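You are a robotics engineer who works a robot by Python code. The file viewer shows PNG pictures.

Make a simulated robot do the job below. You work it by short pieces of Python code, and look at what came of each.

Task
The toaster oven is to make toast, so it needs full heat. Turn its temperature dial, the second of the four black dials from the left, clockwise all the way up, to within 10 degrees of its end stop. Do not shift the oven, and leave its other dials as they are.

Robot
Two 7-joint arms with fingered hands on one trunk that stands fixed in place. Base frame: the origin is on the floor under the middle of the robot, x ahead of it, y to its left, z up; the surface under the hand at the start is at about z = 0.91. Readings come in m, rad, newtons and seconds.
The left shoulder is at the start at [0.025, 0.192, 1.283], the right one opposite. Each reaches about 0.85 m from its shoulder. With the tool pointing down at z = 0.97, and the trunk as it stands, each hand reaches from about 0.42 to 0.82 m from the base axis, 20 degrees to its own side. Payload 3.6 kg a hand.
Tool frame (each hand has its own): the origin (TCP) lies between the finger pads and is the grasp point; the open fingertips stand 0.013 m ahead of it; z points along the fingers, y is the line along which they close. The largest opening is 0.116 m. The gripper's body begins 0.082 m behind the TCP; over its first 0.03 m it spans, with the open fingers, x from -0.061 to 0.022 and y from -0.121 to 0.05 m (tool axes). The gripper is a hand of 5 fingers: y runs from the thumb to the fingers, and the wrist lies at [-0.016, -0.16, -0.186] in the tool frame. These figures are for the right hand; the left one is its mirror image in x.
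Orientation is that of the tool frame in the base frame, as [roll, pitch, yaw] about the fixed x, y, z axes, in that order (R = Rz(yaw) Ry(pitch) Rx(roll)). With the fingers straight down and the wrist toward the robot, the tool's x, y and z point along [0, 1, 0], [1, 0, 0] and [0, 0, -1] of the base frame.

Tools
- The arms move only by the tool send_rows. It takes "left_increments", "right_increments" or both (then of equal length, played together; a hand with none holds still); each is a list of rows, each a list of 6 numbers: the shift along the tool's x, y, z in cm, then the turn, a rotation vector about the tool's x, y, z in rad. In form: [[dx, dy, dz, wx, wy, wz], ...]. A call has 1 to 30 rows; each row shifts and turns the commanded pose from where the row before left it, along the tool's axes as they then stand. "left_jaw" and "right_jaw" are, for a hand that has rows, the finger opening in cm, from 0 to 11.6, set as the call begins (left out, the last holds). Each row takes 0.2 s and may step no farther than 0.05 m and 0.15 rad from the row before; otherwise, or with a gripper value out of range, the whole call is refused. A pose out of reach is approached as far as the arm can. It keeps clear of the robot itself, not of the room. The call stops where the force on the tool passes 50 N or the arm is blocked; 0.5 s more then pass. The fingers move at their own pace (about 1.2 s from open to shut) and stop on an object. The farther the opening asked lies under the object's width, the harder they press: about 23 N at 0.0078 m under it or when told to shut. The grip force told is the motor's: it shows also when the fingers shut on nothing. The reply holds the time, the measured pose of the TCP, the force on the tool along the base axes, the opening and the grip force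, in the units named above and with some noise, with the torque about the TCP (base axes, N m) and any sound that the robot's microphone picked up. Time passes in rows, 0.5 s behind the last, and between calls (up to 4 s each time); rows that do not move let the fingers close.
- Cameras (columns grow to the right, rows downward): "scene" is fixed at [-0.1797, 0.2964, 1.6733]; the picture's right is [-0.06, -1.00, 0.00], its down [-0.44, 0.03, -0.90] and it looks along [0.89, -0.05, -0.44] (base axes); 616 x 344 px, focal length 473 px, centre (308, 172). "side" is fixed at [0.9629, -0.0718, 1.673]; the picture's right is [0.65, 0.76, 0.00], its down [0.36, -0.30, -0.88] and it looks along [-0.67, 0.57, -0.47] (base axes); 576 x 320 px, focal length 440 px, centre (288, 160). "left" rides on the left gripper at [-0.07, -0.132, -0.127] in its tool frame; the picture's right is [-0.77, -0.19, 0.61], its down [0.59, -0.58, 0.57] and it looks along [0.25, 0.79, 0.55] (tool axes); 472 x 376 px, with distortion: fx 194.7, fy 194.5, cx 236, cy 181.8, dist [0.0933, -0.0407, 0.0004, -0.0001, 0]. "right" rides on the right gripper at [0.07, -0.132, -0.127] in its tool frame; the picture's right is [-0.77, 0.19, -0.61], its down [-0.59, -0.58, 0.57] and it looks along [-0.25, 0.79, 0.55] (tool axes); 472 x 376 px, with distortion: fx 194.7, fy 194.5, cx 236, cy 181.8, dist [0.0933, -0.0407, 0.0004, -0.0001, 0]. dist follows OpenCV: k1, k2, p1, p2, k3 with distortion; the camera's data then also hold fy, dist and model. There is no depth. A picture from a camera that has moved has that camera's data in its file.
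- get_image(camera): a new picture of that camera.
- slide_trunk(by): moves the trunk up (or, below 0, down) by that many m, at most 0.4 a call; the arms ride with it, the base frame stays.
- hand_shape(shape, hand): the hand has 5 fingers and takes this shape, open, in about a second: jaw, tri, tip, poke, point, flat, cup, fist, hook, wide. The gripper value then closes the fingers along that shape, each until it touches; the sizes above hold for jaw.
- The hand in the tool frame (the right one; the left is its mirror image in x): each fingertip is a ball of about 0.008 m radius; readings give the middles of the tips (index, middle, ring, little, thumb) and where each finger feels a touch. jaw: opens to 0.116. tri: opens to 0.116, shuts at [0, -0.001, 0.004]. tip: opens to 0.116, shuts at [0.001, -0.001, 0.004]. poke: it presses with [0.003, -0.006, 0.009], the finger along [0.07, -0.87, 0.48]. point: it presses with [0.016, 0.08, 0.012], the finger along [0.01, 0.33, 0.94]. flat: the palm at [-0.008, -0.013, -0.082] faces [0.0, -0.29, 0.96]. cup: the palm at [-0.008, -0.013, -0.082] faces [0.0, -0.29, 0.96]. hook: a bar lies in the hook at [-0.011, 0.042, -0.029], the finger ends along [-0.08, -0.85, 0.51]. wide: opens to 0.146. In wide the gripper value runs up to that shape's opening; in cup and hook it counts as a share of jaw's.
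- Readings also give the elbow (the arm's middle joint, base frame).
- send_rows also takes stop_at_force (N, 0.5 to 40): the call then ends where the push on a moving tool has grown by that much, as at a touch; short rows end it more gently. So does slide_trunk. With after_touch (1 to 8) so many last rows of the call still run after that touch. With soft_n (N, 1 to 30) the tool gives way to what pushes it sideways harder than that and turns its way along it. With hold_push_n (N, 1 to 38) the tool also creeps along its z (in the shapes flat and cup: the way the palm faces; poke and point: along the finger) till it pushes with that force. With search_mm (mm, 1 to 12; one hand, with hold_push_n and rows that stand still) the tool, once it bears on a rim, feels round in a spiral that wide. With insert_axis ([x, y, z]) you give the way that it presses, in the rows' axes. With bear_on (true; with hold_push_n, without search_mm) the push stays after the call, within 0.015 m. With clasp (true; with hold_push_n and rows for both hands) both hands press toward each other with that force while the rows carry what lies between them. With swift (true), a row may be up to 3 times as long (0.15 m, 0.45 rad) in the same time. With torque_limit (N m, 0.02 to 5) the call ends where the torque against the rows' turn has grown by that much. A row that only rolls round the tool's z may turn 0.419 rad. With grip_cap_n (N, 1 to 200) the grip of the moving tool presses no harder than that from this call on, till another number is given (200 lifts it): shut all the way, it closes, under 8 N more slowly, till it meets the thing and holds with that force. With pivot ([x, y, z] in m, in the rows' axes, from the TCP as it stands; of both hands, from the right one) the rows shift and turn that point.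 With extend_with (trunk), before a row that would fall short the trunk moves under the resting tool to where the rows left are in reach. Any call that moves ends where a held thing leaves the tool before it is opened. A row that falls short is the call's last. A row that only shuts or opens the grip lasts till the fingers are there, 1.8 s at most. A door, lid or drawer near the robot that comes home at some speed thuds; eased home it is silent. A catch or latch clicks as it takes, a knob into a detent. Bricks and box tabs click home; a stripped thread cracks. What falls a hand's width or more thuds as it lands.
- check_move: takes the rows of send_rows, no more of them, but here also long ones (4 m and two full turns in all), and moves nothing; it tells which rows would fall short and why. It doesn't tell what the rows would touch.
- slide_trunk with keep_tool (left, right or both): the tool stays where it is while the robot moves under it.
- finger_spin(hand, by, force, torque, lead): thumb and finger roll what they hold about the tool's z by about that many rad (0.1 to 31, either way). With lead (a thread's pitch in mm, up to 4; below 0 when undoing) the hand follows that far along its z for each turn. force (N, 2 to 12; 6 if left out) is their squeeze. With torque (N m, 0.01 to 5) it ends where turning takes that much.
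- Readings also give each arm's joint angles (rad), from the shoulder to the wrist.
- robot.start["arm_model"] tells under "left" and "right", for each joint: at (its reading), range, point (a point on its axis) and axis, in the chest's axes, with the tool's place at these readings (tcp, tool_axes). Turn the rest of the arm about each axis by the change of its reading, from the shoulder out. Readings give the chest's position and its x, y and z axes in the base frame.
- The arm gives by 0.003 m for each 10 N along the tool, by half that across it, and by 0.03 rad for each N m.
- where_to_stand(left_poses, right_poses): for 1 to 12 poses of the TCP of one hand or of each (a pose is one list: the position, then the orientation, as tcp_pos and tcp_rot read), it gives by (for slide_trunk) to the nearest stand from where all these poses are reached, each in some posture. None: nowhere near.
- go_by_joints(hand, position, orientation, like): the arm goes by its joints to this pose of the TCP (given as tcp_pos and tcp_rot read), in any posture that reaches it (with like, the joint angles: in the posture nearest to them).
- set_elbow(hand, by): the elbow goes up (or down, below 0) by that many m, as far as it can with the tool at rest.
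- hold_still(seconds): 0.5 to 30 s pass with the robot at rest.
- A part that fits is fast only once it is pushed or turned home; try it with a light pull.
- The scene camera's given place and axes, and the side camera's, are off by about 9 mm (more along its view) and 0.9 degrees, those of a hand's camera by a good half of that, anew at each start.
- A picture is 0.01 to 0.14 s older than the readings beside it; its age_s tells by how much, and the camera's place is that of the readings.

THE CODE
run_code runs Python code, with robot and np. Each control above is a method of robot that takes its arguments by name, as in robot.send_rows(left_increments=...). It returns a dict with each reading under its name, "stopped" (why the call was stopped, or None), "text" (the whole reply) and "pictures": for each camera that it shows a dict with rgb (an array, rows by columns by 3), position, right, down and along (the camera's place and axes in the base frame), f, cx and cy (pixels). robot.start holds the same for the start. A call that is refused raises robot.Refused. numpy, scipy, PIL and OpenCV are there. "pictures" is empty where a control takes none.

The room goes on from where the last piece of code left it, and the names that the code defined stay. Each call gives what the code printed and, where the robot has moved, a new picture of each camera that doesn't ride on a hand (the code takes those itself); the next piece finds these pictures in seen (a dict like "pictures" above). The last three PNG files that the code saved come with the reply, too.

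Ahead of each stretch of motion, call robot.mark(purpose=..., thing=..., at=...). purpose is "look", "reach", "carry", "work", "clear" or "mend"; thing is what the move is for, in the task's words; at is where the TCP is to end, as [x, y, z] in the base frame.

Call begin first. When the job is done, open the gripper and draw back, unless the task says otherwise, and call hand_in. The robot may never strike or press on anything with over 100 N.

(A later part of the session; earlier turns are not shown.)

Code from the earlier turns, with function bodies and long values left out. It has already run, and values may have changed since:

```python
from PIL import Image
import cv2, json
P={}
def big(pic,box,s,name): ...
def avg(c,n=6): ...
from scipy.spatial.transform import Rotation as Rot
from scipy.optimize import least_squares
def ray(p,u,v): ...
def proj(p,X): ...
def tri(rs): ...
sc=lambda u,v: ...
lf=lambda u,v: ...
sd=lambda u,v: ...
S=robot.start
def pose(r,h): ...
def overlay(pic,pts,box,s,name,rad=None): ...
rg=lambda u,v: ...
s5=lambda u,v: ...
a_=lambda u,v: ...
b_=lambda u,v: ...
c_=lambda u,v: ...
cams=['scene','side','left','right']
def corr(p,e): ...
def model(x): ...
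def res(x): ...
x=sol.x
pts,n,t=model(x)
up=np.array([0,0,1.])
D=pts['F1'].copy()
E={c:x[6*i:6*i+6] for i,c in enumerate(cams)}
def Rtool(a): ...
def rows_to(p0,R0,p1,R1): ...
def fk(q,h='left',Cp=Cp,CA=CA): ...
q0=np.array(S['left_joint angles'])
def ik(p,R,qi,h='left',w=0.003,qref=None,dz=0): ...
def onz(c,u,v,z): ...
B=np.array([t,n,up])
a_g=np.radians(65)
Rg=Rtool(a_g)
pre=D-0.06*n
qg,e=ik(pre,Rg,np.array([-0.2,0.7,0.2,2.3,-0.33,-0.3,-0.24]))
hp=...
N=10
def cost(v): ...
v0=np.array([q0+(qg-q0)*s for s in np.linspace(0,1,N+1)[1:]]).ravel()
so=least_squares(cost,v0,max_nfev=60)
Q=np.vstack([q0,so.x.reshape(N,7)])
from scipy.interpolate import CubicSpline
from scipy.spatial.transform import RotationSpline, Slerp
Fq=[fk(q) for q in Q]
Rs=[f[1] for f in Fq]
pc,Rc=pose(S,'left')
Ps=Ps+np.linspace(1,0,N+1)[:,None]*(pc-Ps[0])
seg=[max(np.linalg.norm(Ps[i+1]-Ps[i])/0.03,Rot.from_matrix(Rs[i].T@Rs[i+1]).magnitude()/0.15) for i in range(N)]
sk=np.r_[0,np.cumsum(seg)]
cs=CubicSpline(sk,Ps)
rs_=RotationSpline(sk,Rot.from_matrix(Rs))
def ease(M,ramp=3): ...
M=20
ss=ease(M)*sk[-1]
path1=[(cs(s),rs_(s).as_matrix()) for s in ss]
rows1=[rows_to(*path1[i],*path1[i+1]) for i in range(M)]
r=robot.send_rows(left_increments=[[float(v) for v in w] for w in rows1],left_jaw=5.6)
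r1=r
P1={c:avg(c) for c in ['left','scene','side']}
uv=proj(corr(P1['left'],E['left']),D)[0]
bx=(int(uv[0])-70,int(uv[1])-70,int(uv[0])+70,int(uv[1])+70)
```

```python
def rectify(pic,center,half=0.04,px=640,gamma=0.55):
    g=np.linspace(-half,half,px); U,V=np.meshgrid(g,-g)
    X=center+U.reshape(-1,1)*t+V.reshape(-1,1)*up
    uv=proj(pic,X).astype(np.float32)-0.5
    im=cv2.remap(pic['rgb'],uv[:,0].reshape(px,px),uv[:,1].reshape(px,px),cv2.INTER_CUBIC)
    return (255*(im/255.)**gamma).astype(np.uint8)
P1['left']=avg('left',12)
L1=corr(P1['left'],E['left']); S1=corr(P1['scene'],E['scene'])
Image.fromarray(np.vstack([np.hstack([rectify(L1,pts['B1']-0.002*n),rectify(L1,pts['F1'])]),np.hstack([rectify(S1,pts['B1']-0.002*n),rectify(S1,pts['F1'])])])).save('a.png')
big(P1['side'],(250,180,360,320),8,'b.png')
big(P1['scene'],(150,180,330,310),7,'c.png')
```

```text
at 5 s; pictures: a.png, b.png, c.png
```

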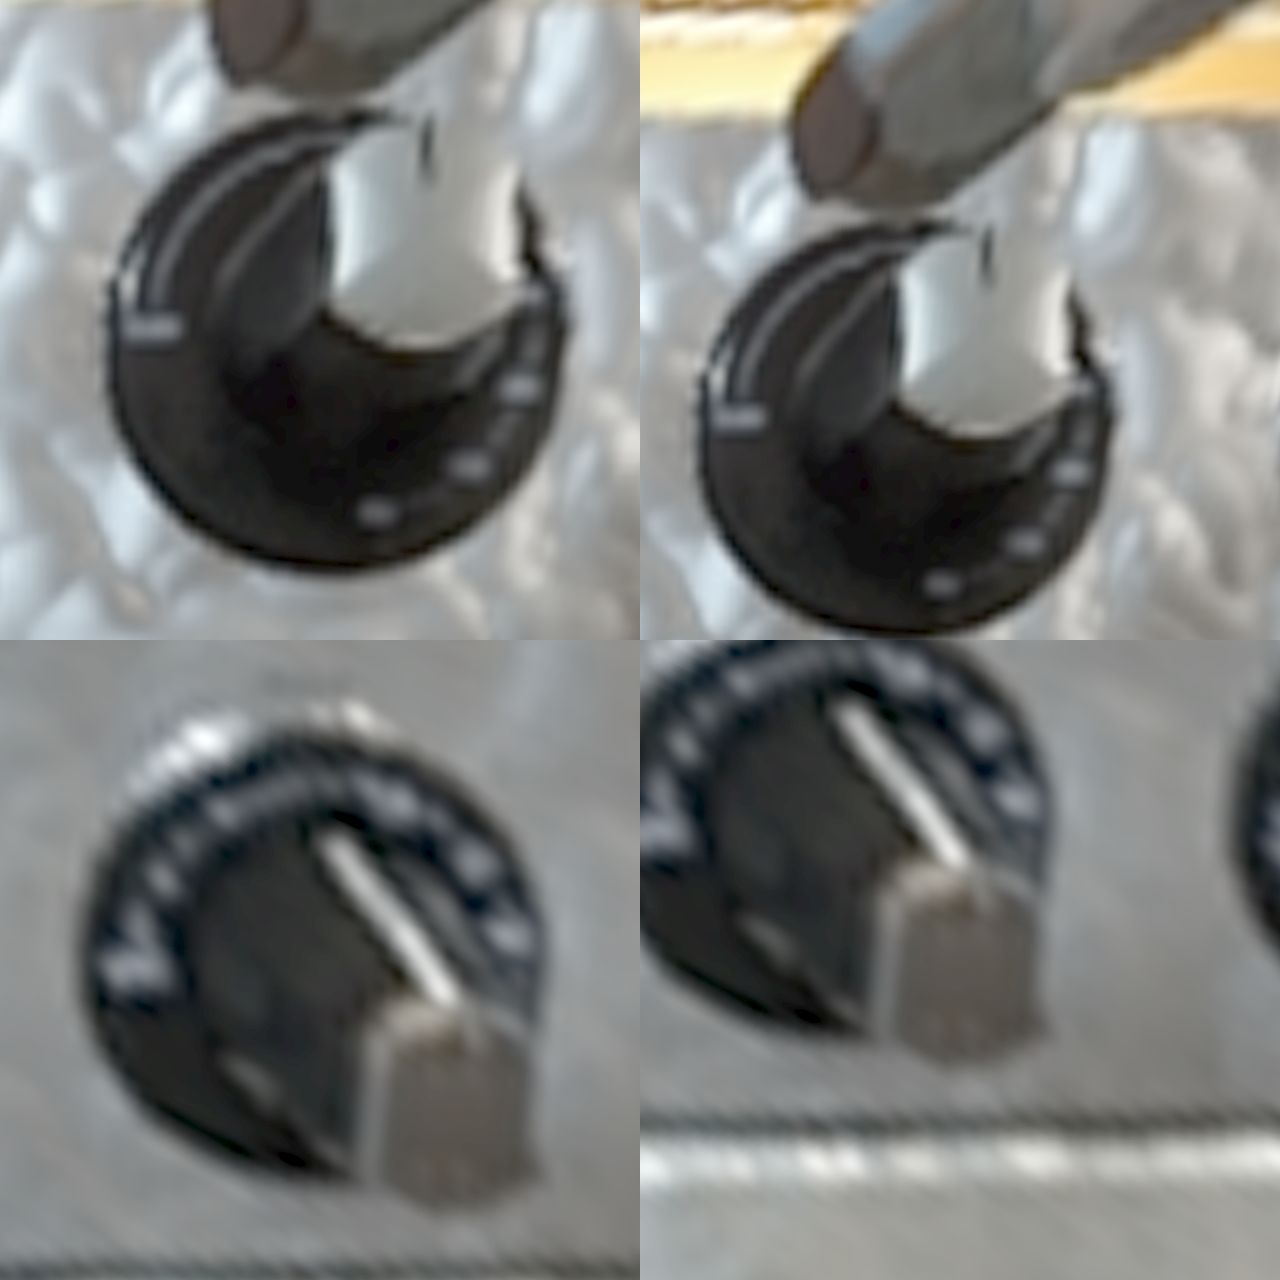

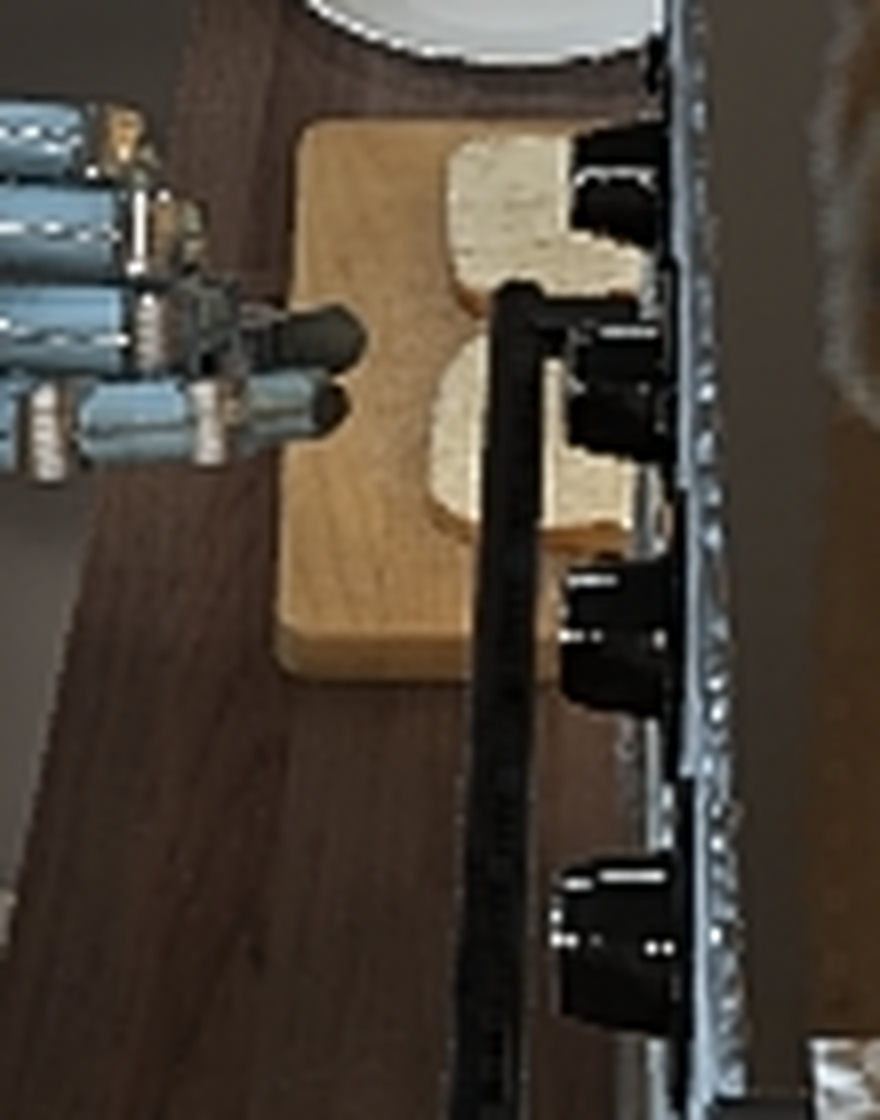

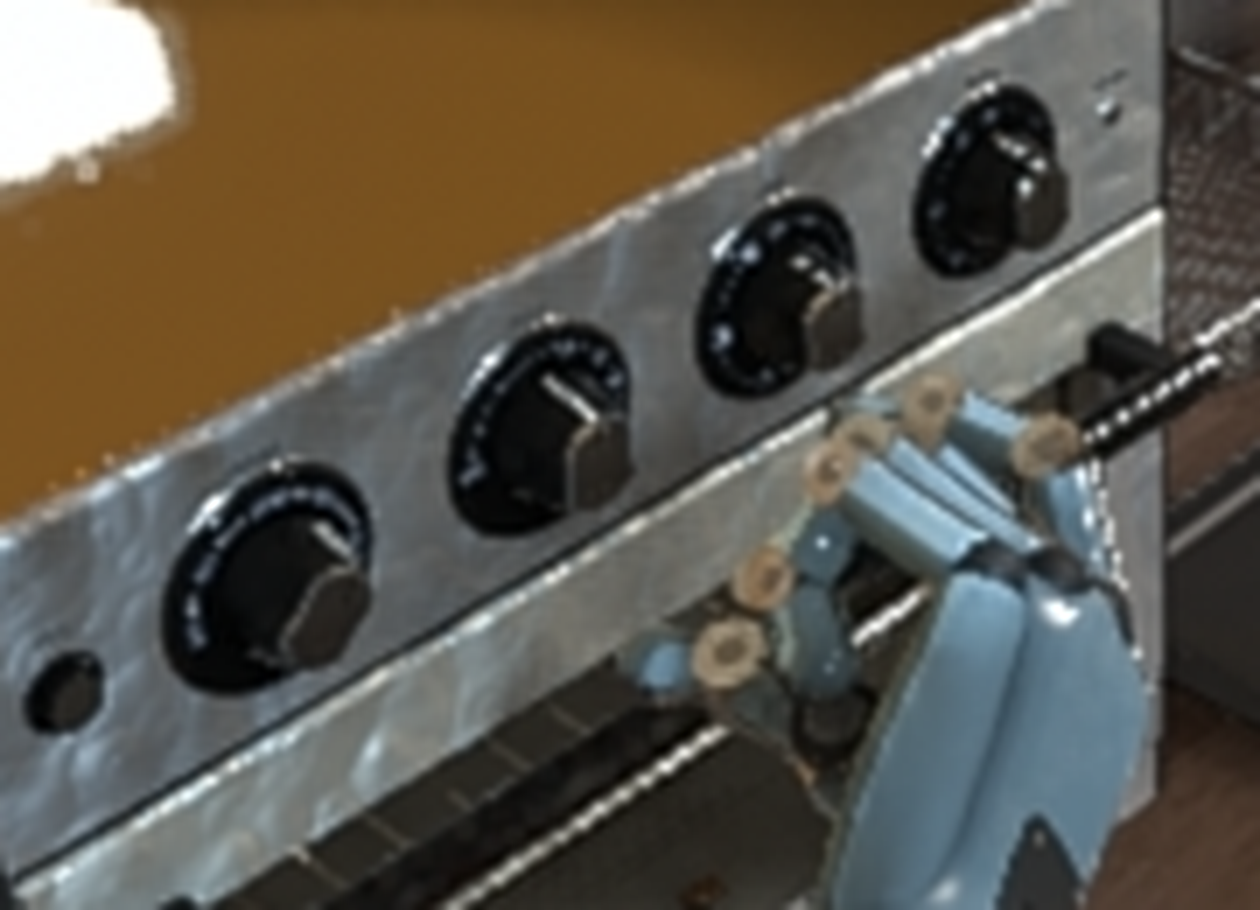

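```python
Image.fromarray(np.vstack([np.hstack([rectify(L1,pts['B%d'%i]-0.002*n,px=400) for i in range(4)]),np.hstack([rectify(L1,pts['F%d'%i],px=400) for i in range(4)]),np.hstack([rectify(corr(P['left'],E['left']),pts['B%d'%i]-0.002*n,px=400) for i in range(4)])])).save('a.png')
p1,R1=pose(r1,'left'); tips1=[p1+R1@np.array(v) for v in r1['left_fingertips']]
overlay(L1,tips1,(130,150,300,290),7,'b.png')
overlay(corr(P1['side'],E['side']),tips1+[pts['F1'],pts['B1']],(250,190,350,260),10,'c.png')
```

```text
at 5 s; pictures: a.png, b.png, c.png
```

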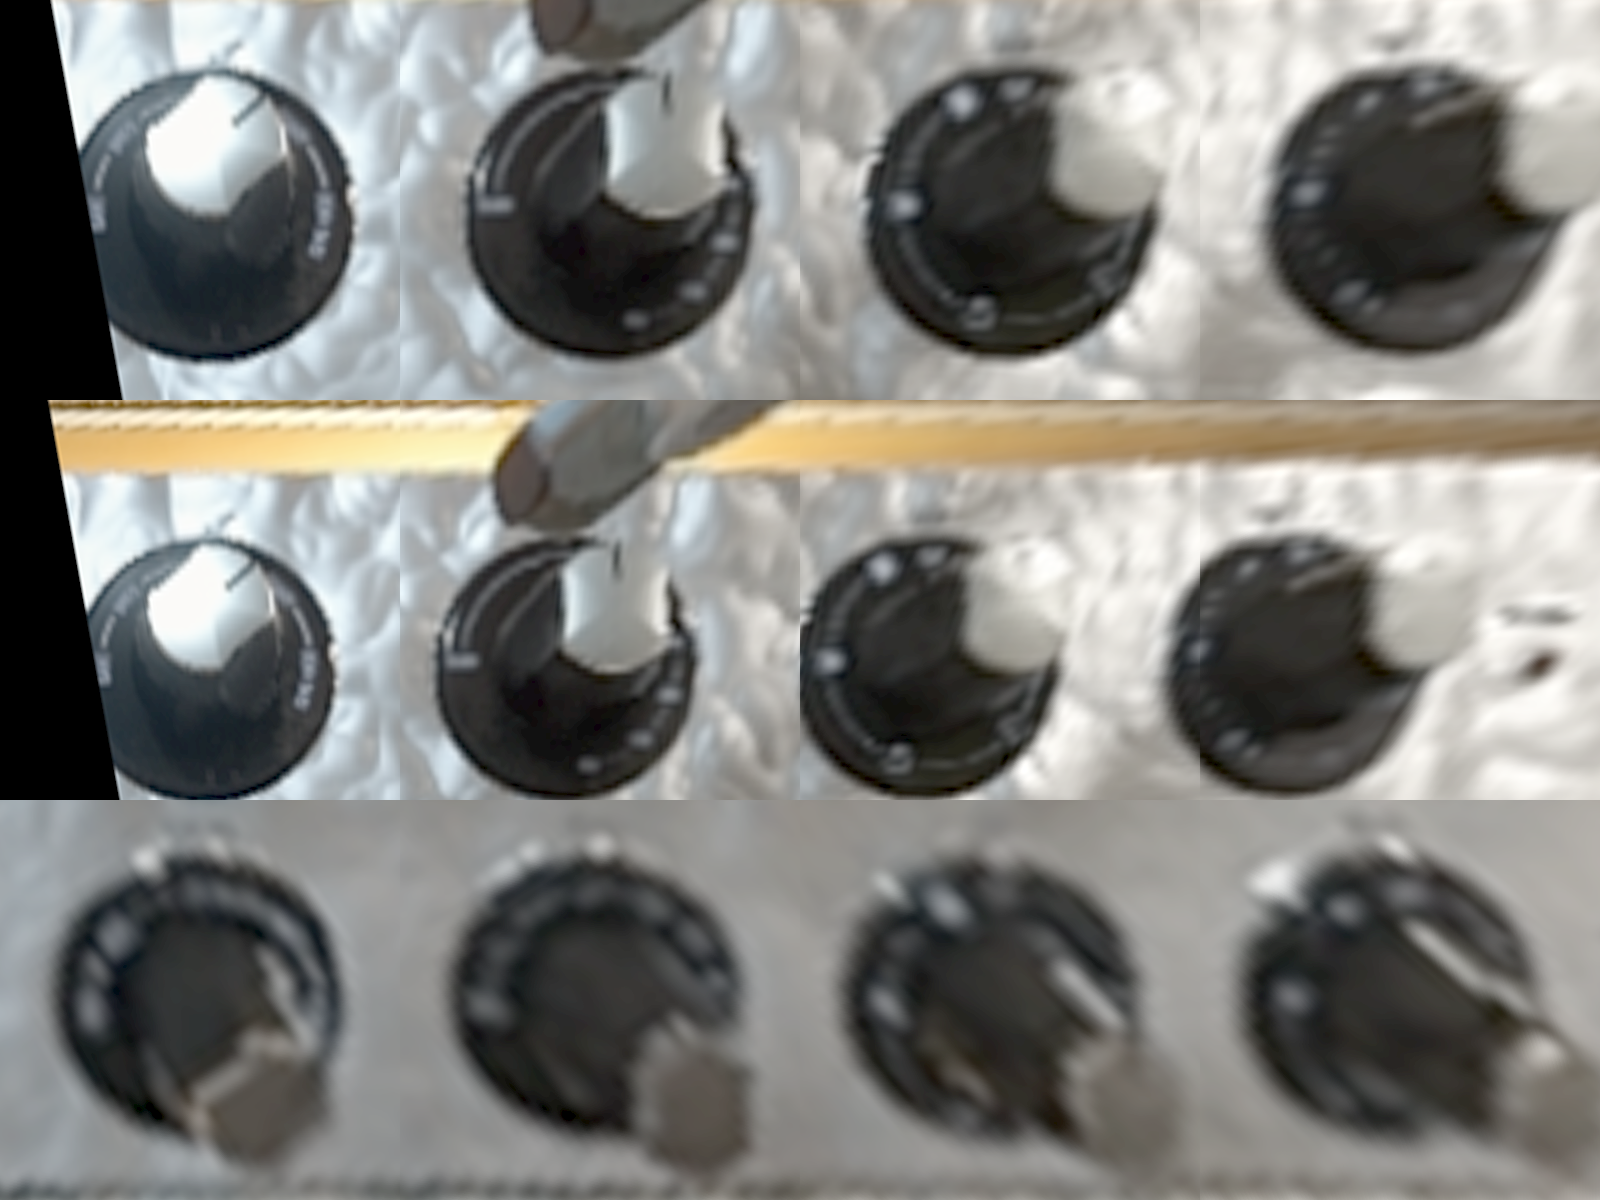

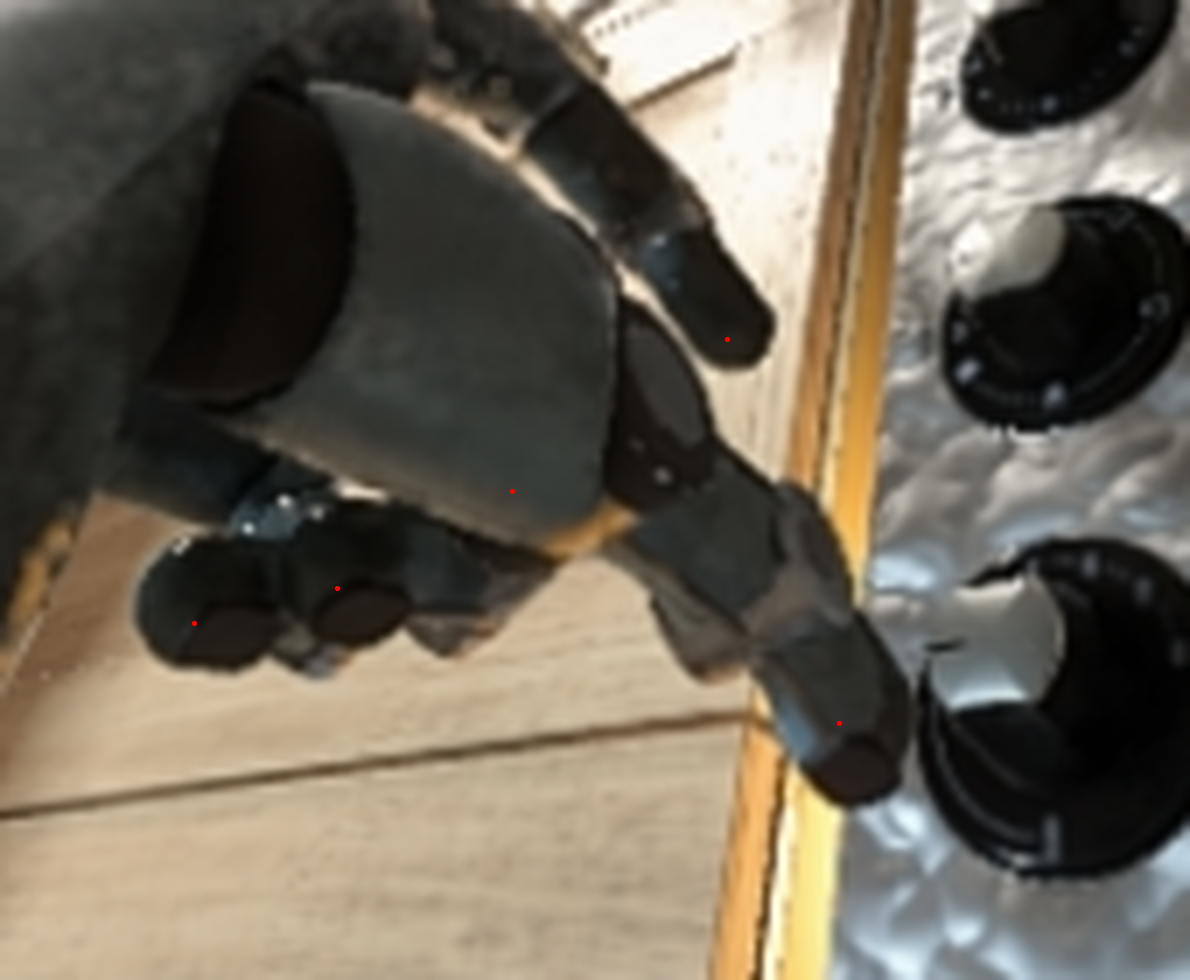

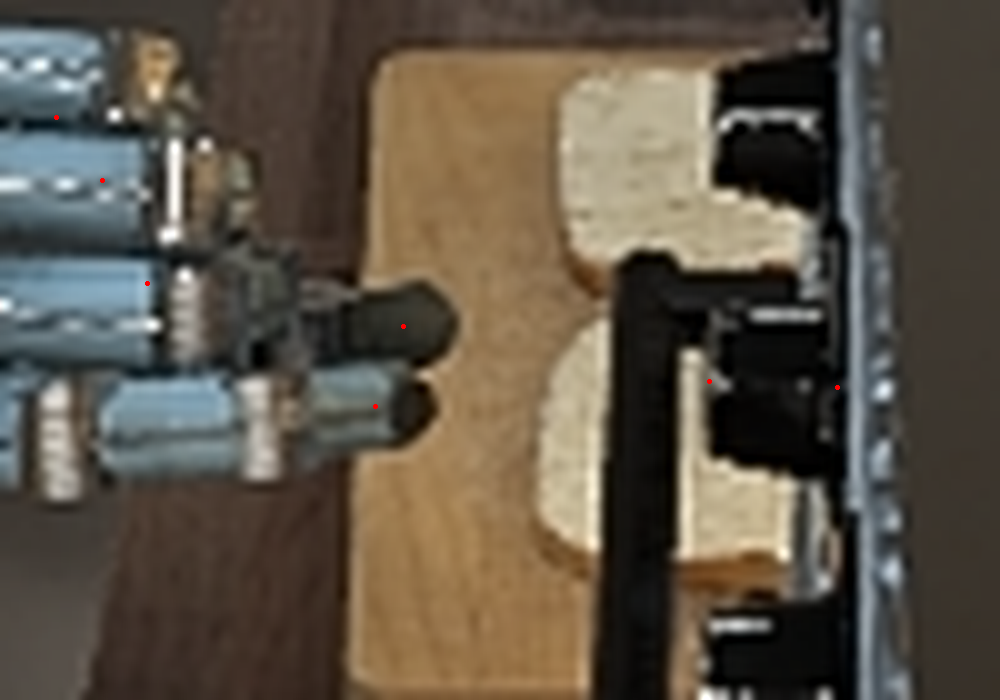

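```python
def back(pic,center,u,v,px=400,half=0.04):
    X=center+(u/px*2-1)*half*t-(v/px*2-1)*half*up; return proj(pic,X)[0]
obs1={}
for i,(u,v) in enumerate([(208,215),(211,213),(212,212),(213,208)]): obs1['B%d'%i]=back(L1,pts['B%d'%i]-0.002*n,u,v)
for i,(u,v) in enumerate([(211,208),(215,207),(214,208),(222,203)]): obs1['F%d'%i]=back(L1,pts['F%d'%i],u,v)
known1=[('left',0,(130+728/7,150+325/7)),('left',4,(130+845/7,150+728/7)),('left',3,(130+205/7,150+608/7)),('left',2,(130+345/7,150+580/7)),
        ('side',0,(250+39.3,190+40.7)),('side',4,(250+41.3,190+32.3)),('scene',4,(150+655/7,180+662/7))]
def res2(x):
    r=list(res(x[:45])); pts_,_,_=model(x)
    C={c:corr(P1[c],x[6*i:6*i+6]) for i,c in enumerate(cams[:3])}
    for k,uv in obs1.items(): r+=list((proj(C['left'],pts_[k])[0]-uv)/0.5)
    for c,i,uv in known1:
        d=np.linalg.norm(tips1[i]-P1[c]['position'])
        r+=list((proj(C[c],tips1[i])[0]-uv)/(0.0015/d*P1[c]['f']))
    return np.array(r)
sol2=least_squares(res2,x,x_scale=0.01); x2=sol2.x
print(sol2.cost,len(sol2.fun)); print(x2[:24].reshape(4,6)); print(x2[24:30])
cov=np.linalg.inv(sol2.jac.T@sol2.jac); print(np.sqrt(np.diag(cov))[24:30])
print('shift',B@(x2[24:27]-D), 'tcp rel', B@(p1-x2[24:27]))
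print(sol2.fun[-30:])
```

```text
24.702886343760497 160
[[-0.0022 -0.008   0.01    0.0087  0.004   0.0029]
 [ 0.0015 -0.0048 -0.0031 -0.0041 -0.0053  0.0063]
 [-0.0052  0.0016 -0.0007  0.0017  0.0041  0.0043]
 [-0.0003 -0.0004  0.0049 -0.0031  0.0015 -0.0003]]
[0.5209 0.3786 1.2042 0.79   0.0824 0.0226]
[0.0007 0.0005 0.0005 0.003  0.0003 0.0005]
shift [ 0.0009 -0.0005 -0.0019] tcp rel [ 0.0006 -0.0604  0.0029]
[-0.197  -0.9134 -0.1299  0.713  -0.3468  0.8319  0.1331  0.6107  0.4197  0.7367  0.0151  0.534  -0.6885 -0.5189  0.0243  0.0196 -0.0421  0.794
 -0.2831 -1.4761 -0.4471  0.1881 -0.2272 -0.3505 -1.2828 -0.9223 -0.3776 -0.4825 -0.0516 -0.5707]
at 5 s; pictures: none, as the robot has not moved
```

```python
x=x2; pts,n,t=model(x); D=pts['F1'].copy(); B=np.array([t,n,up]); E={c:x[6*i:6*i+6] for i,c in enumerate(cams)}
goal=D+0.0065*n
robot.mark(purpose="reach",thing="temperature dial",at=[float(v) for v in goal])
dl=Rg.T@(goal-pre)*100; print(dl)
w=np.array([1,2,2.4,2.2,1.6,1.0,0.5]); w/=w.sum()
rows=[[float(v) for v in dl*k]+[0,0,0] for k in w]
r=robot.send_rows(left_increments=rows,left_jaw=4.6); r2=r
def show(r):
    print('\n'.join(l for l in r['text'].split('\n') if not l.startswith(('right_','chest','trunk'))))
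    p,R=pose(r,'left'); print('rel',B@(p-D),'z',B@R[:,2],'y',B@R[:,1],'stopped',r['stopped'])
show(r)
def look(tag='a'):
    Pn={c:avg(c,8) for c in ['left','scene','side']}
    L=corr(Pn['left'],E['left']); Sc=corr(Pn['scene'],E['scene'])
    Image.fromarray(np.vstack([np.hstack([rectify(L,pts['B1'],px=500),rectify(L,pts['F1'],px=500)]),np.hstack([rectify(Sc,pts['B1'],px=500),rectify(Sc,pts['F1'],px=500)])])).save('a.png')
    big(Pn['left'],(150,130,330,310),5,'b.png')
    big(Pn['side'],(270,190,360,270),10,'c.png')
    return Pn
P2=look()
```

```text
[-0.21    0.0072  6.5981]
time: 7.3
left_tcp_pos: [0.5267, 0.3821, 1.204]
left_tcp_rot: [1.575, -1.13, 2.357]
left_ft_force: [-0.4, -0.1, 0.1]
left_wrist_torque: [0.0, 0.01, -0.01]
left_width: 0.0472
left_grip_force: 0.0
left_shape: tip
left_fingertips: [[0.0005, 0.0308, 0.0044], [0.0092, -0.0203, -0.0412], [0.026, -0.0261, -0.0505], [0.0375, -0.0294, -0.06], [-0.0013, -0.0316, 0.0049]]
left_joint angles: [0.0, 0.377, 0.393, 2.176, 0.75, -0.353, -1.499]
left_elbow: [0.0493, 0.3191, 0.9951]
left joints allow a turn about the tool's z of: [3.665, -5.236]
rel [ 0.0017  0.0066 -0.0002] z [ 0.      1.     -0.0018] y [0.9044 0.0008 0.4267] stopped None
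at 7 s; pictures: scene, side, a.png, b.png, c.png
```

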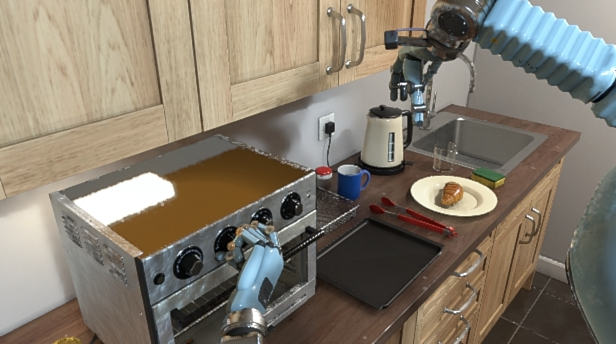

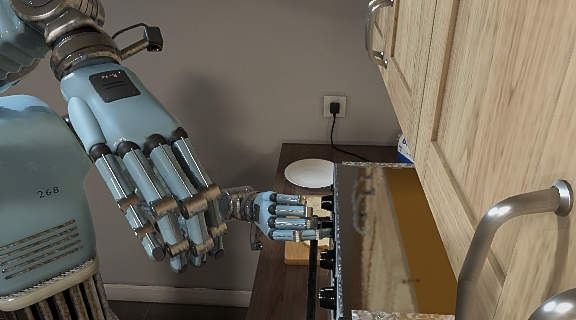

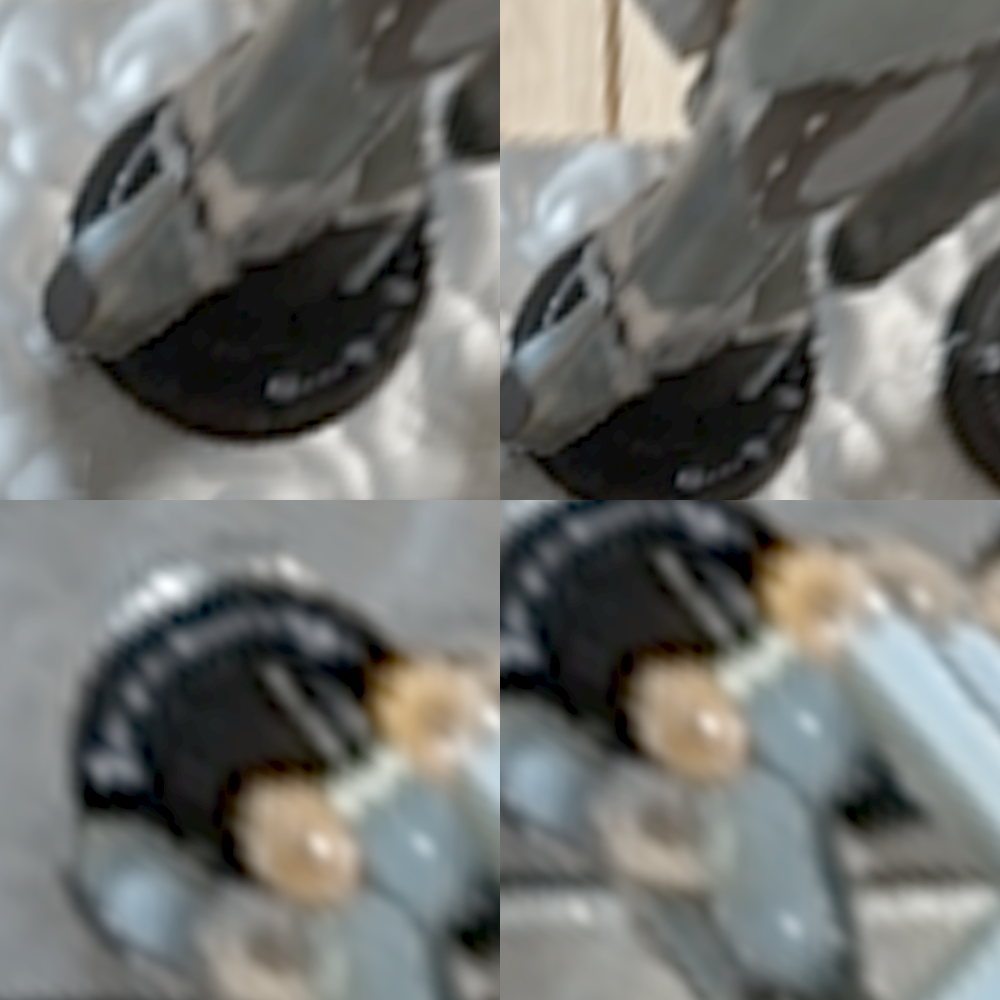

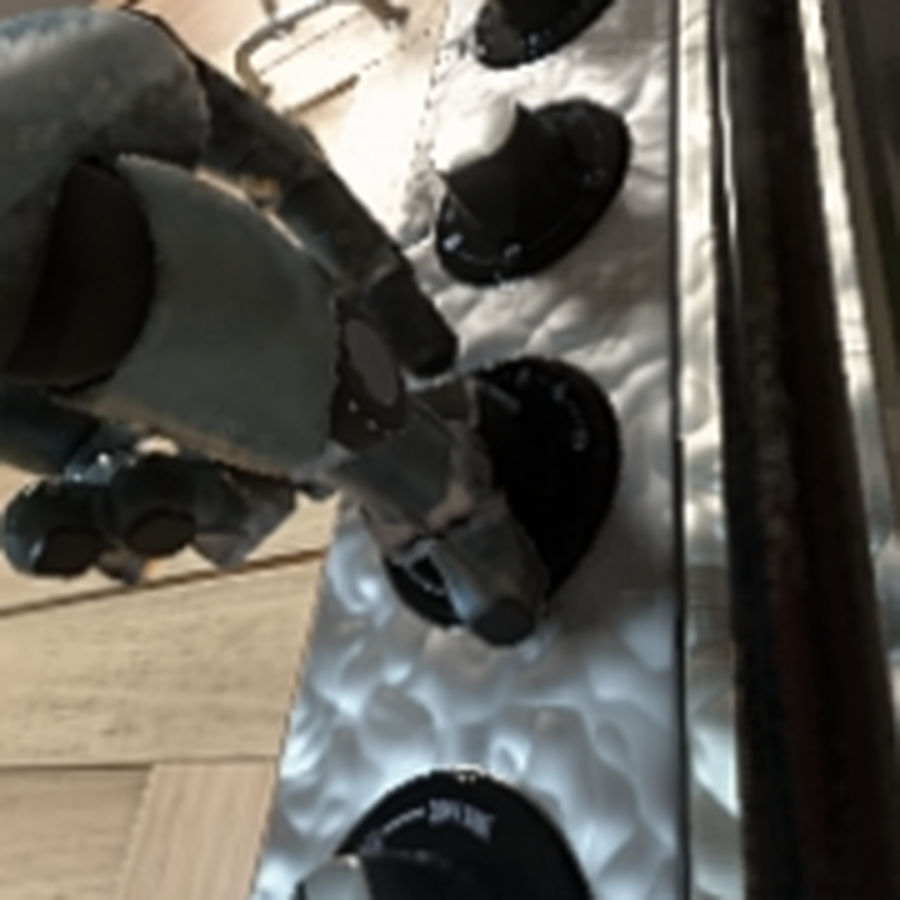

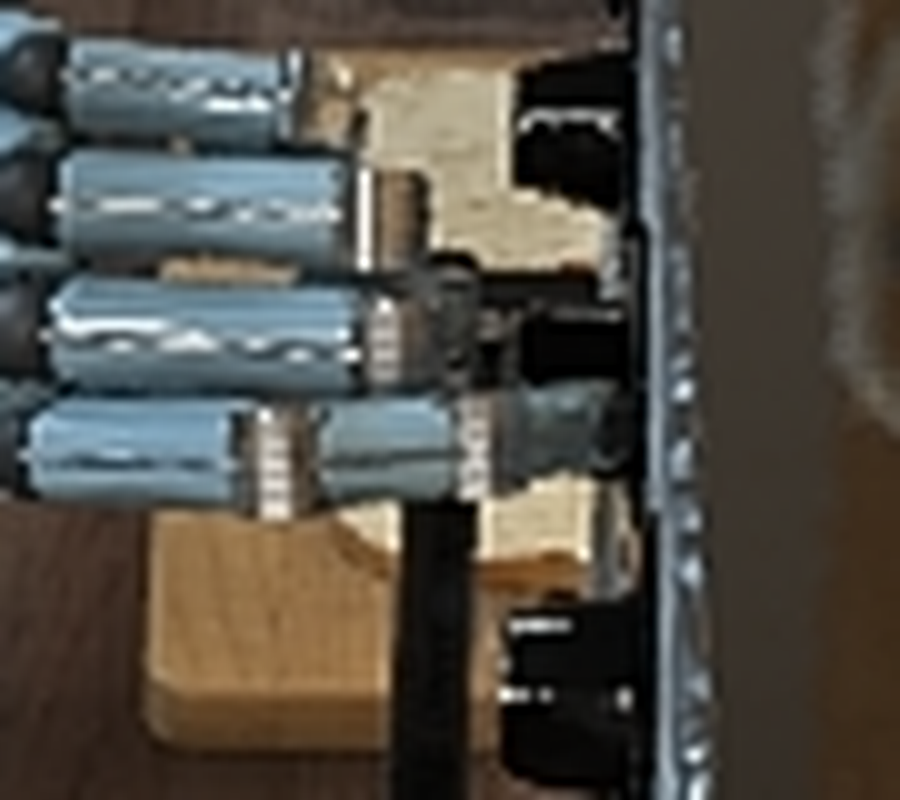

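```python
robot.mark(purpose="work",thing="temperature dial",at=[float(v) for v in goal])
r=robot.finger_spin(hand='left',by=3.4,force=8); r3=r
show(r); print(r.keys())
P3=look()
```

```text
time: 28.2
left_tcp_pos: [0.5285, 0.3823, 1.2029]
left_tcp_rot: [1.577, -1.131, 2.358]
left_ft_force: [0.6, 0.1, 0.1]
left_mean force: [0.64, -0.36, 1.0]
left_wrist_torque: [-0.02, 0.0, -0.02]
left_width: 0.0433
left_grip_force: 0.0
left_shape: tip
left_fingertips: [[0.0005, 0.0308, 0.0044], [0.0109, -0.0171, -0.0343], [0.0262, -0.0273, -0.055], [0.0367, -0.0276, -0.0648], [-0.0013, -0.0282, 0.0047]]
left_joint angles: [-0.002, 0.379, 0.389, 2.176, 0.74, -0.351, -1.489]
left_elbow: [0.0493, 0.3191, 0.9951]
fingers rolled: 3.421
strokes: 9
rel [ 0.0028  0.008  -0.0013] z [-0.0028  1.     -0.0026] y [0.9048 0.0037 0.4257] stopped None
dict_keys(['stopped', 'text', 'time', 'left_tcp_pos', 'left_tcp_rot', 'left_ft_force', 'left_mean force', 'left_wrist_torque', 'left_width', 'left_grip_force', 'left_shape', 'left_fingertips', 'left_joint angles', 'left_elbow', 'right_tcp_pos', 'right_tcp_rot', 'right_ft_force', 'right_mean force', 'right_wrist_torque', 'right_width', 'right_grip_force', 'right_shape', 'right_fingertips', 'right_joint angles', 'right_elbow', 'trunk travel left (down, up)', 'chest position', 'chest axes', 'fingers rolled', 'strokes', 'pictures'])
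at 28 s; pictures: scene, side, a.png, b.png, c.png
```

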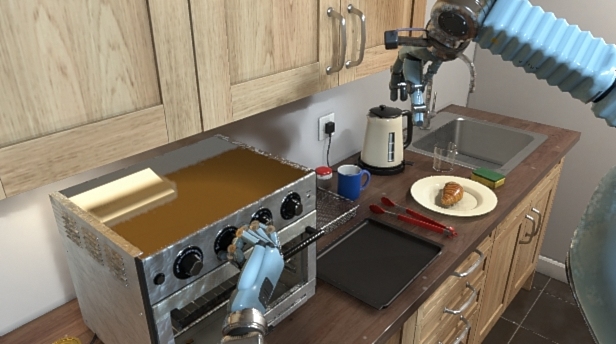

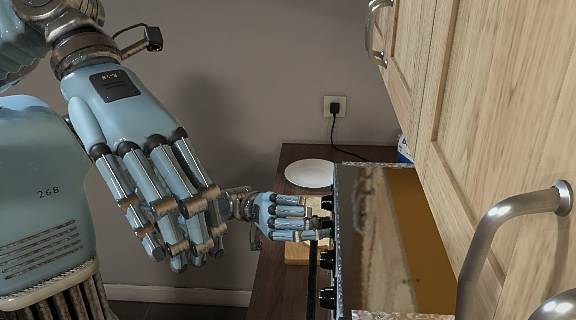

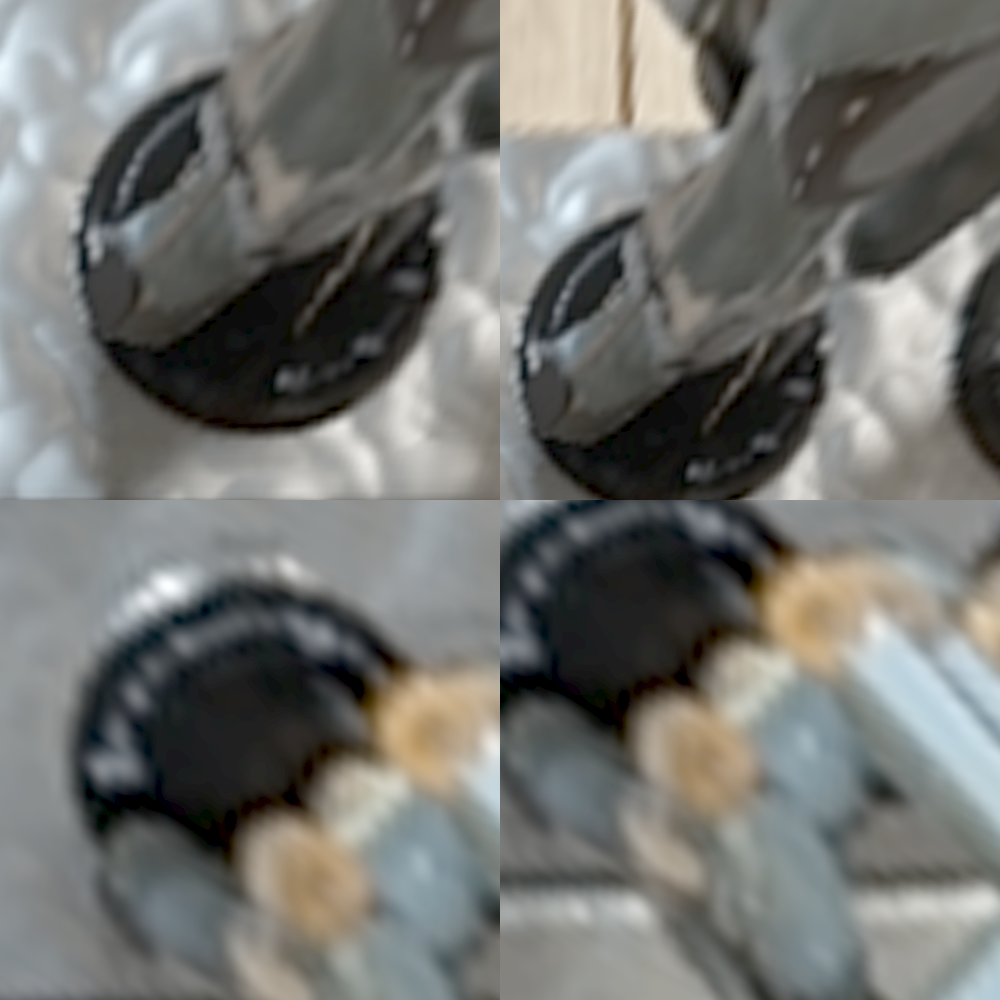

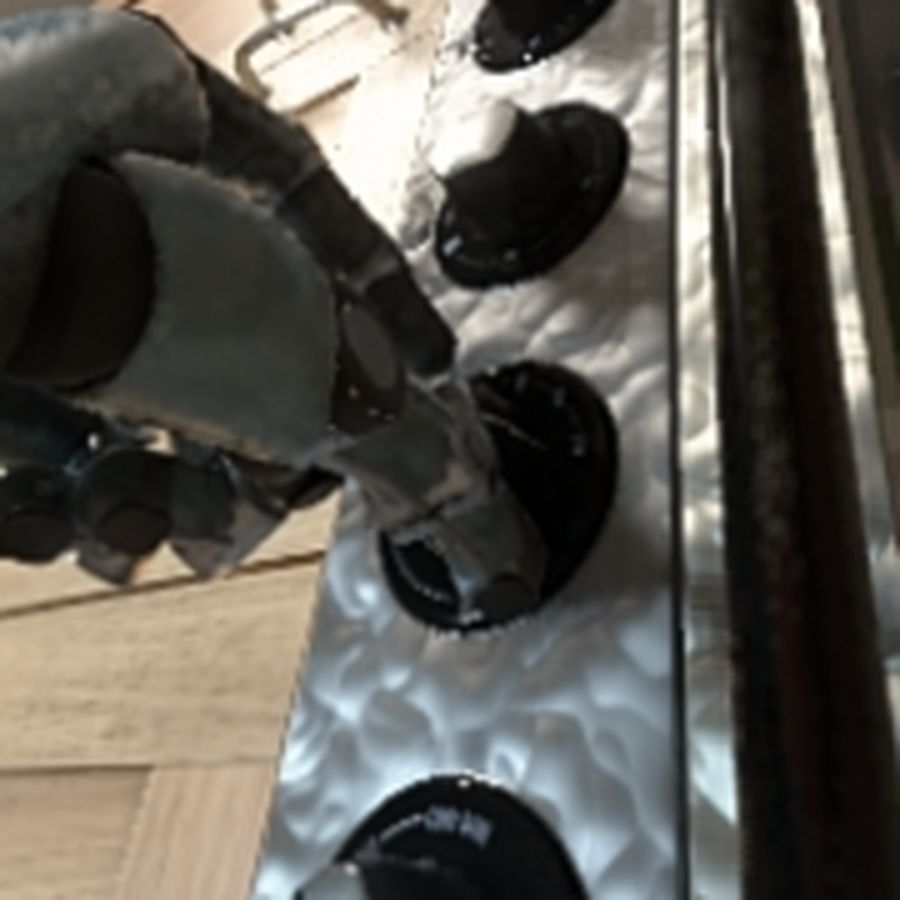

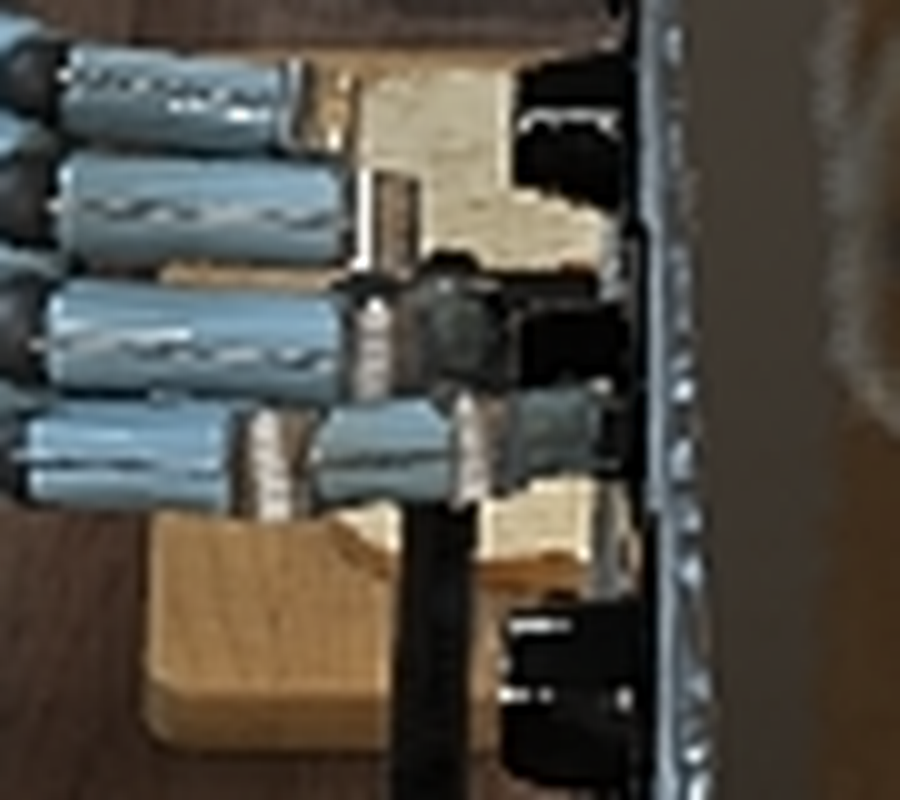

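```python
robot.mark(purpose="work",thing="temperature dial",at=[float(v) for v in goal])
r=robot.finger_spin(hand='left',by=0.7,force=10,torque=0.2); r4=r
show(r)
P4=look()
def rr(Pn,px=600): return rectify(corr(Pn['left'],E['left']),pts['B1'],px=px,gamma=0.45)
Image.fromarray(np.hstack([rr(P3),rr(P4)])).save('a.png')
```

```text
time: 37.6
left_tcp_pos: [0.5257, 0.3821, 1.2038]
left_tcp_rot: [1.577, -1.133, 2.358]
left_ft_force: [-1.0, -0.1, -0.4]
left_mean force: [-3.21, 1.28, -0.18]
left_wrist_torque: [0.0, 0.04, 0.02]
left_width: 0.0281
left_grip_force: 0.1
left_shape: tip
left_fingertips: [[-0.0017, 0.0231, 0.0035], [0.0112, -0.022, -0.0332], [0.0254, -0.0271, -0.0557], [0.0367, -0.0276, -0.0648], [-0.0012, -0.0246, 0.0057]]
left_touch: [-, -, -, -, [-0.0031, -0.0177, 0.0093]]
left_joint angles: [-0.005, 0.379, 0.389, 2.18, 0.738, -0.349, -1.487]
left_elbow: [0.0465, 0.3194, 0.9949]
fingers rolled: 0.646
strokes: 3
rel [ 0.001   0.0059 -0.0004] z [-0.0028  1.     -0.0026] y [0.9057 0.0037 0.4239] stopped None
at 38 s; pictures: scene, side, b.png, c.png, a.png
```

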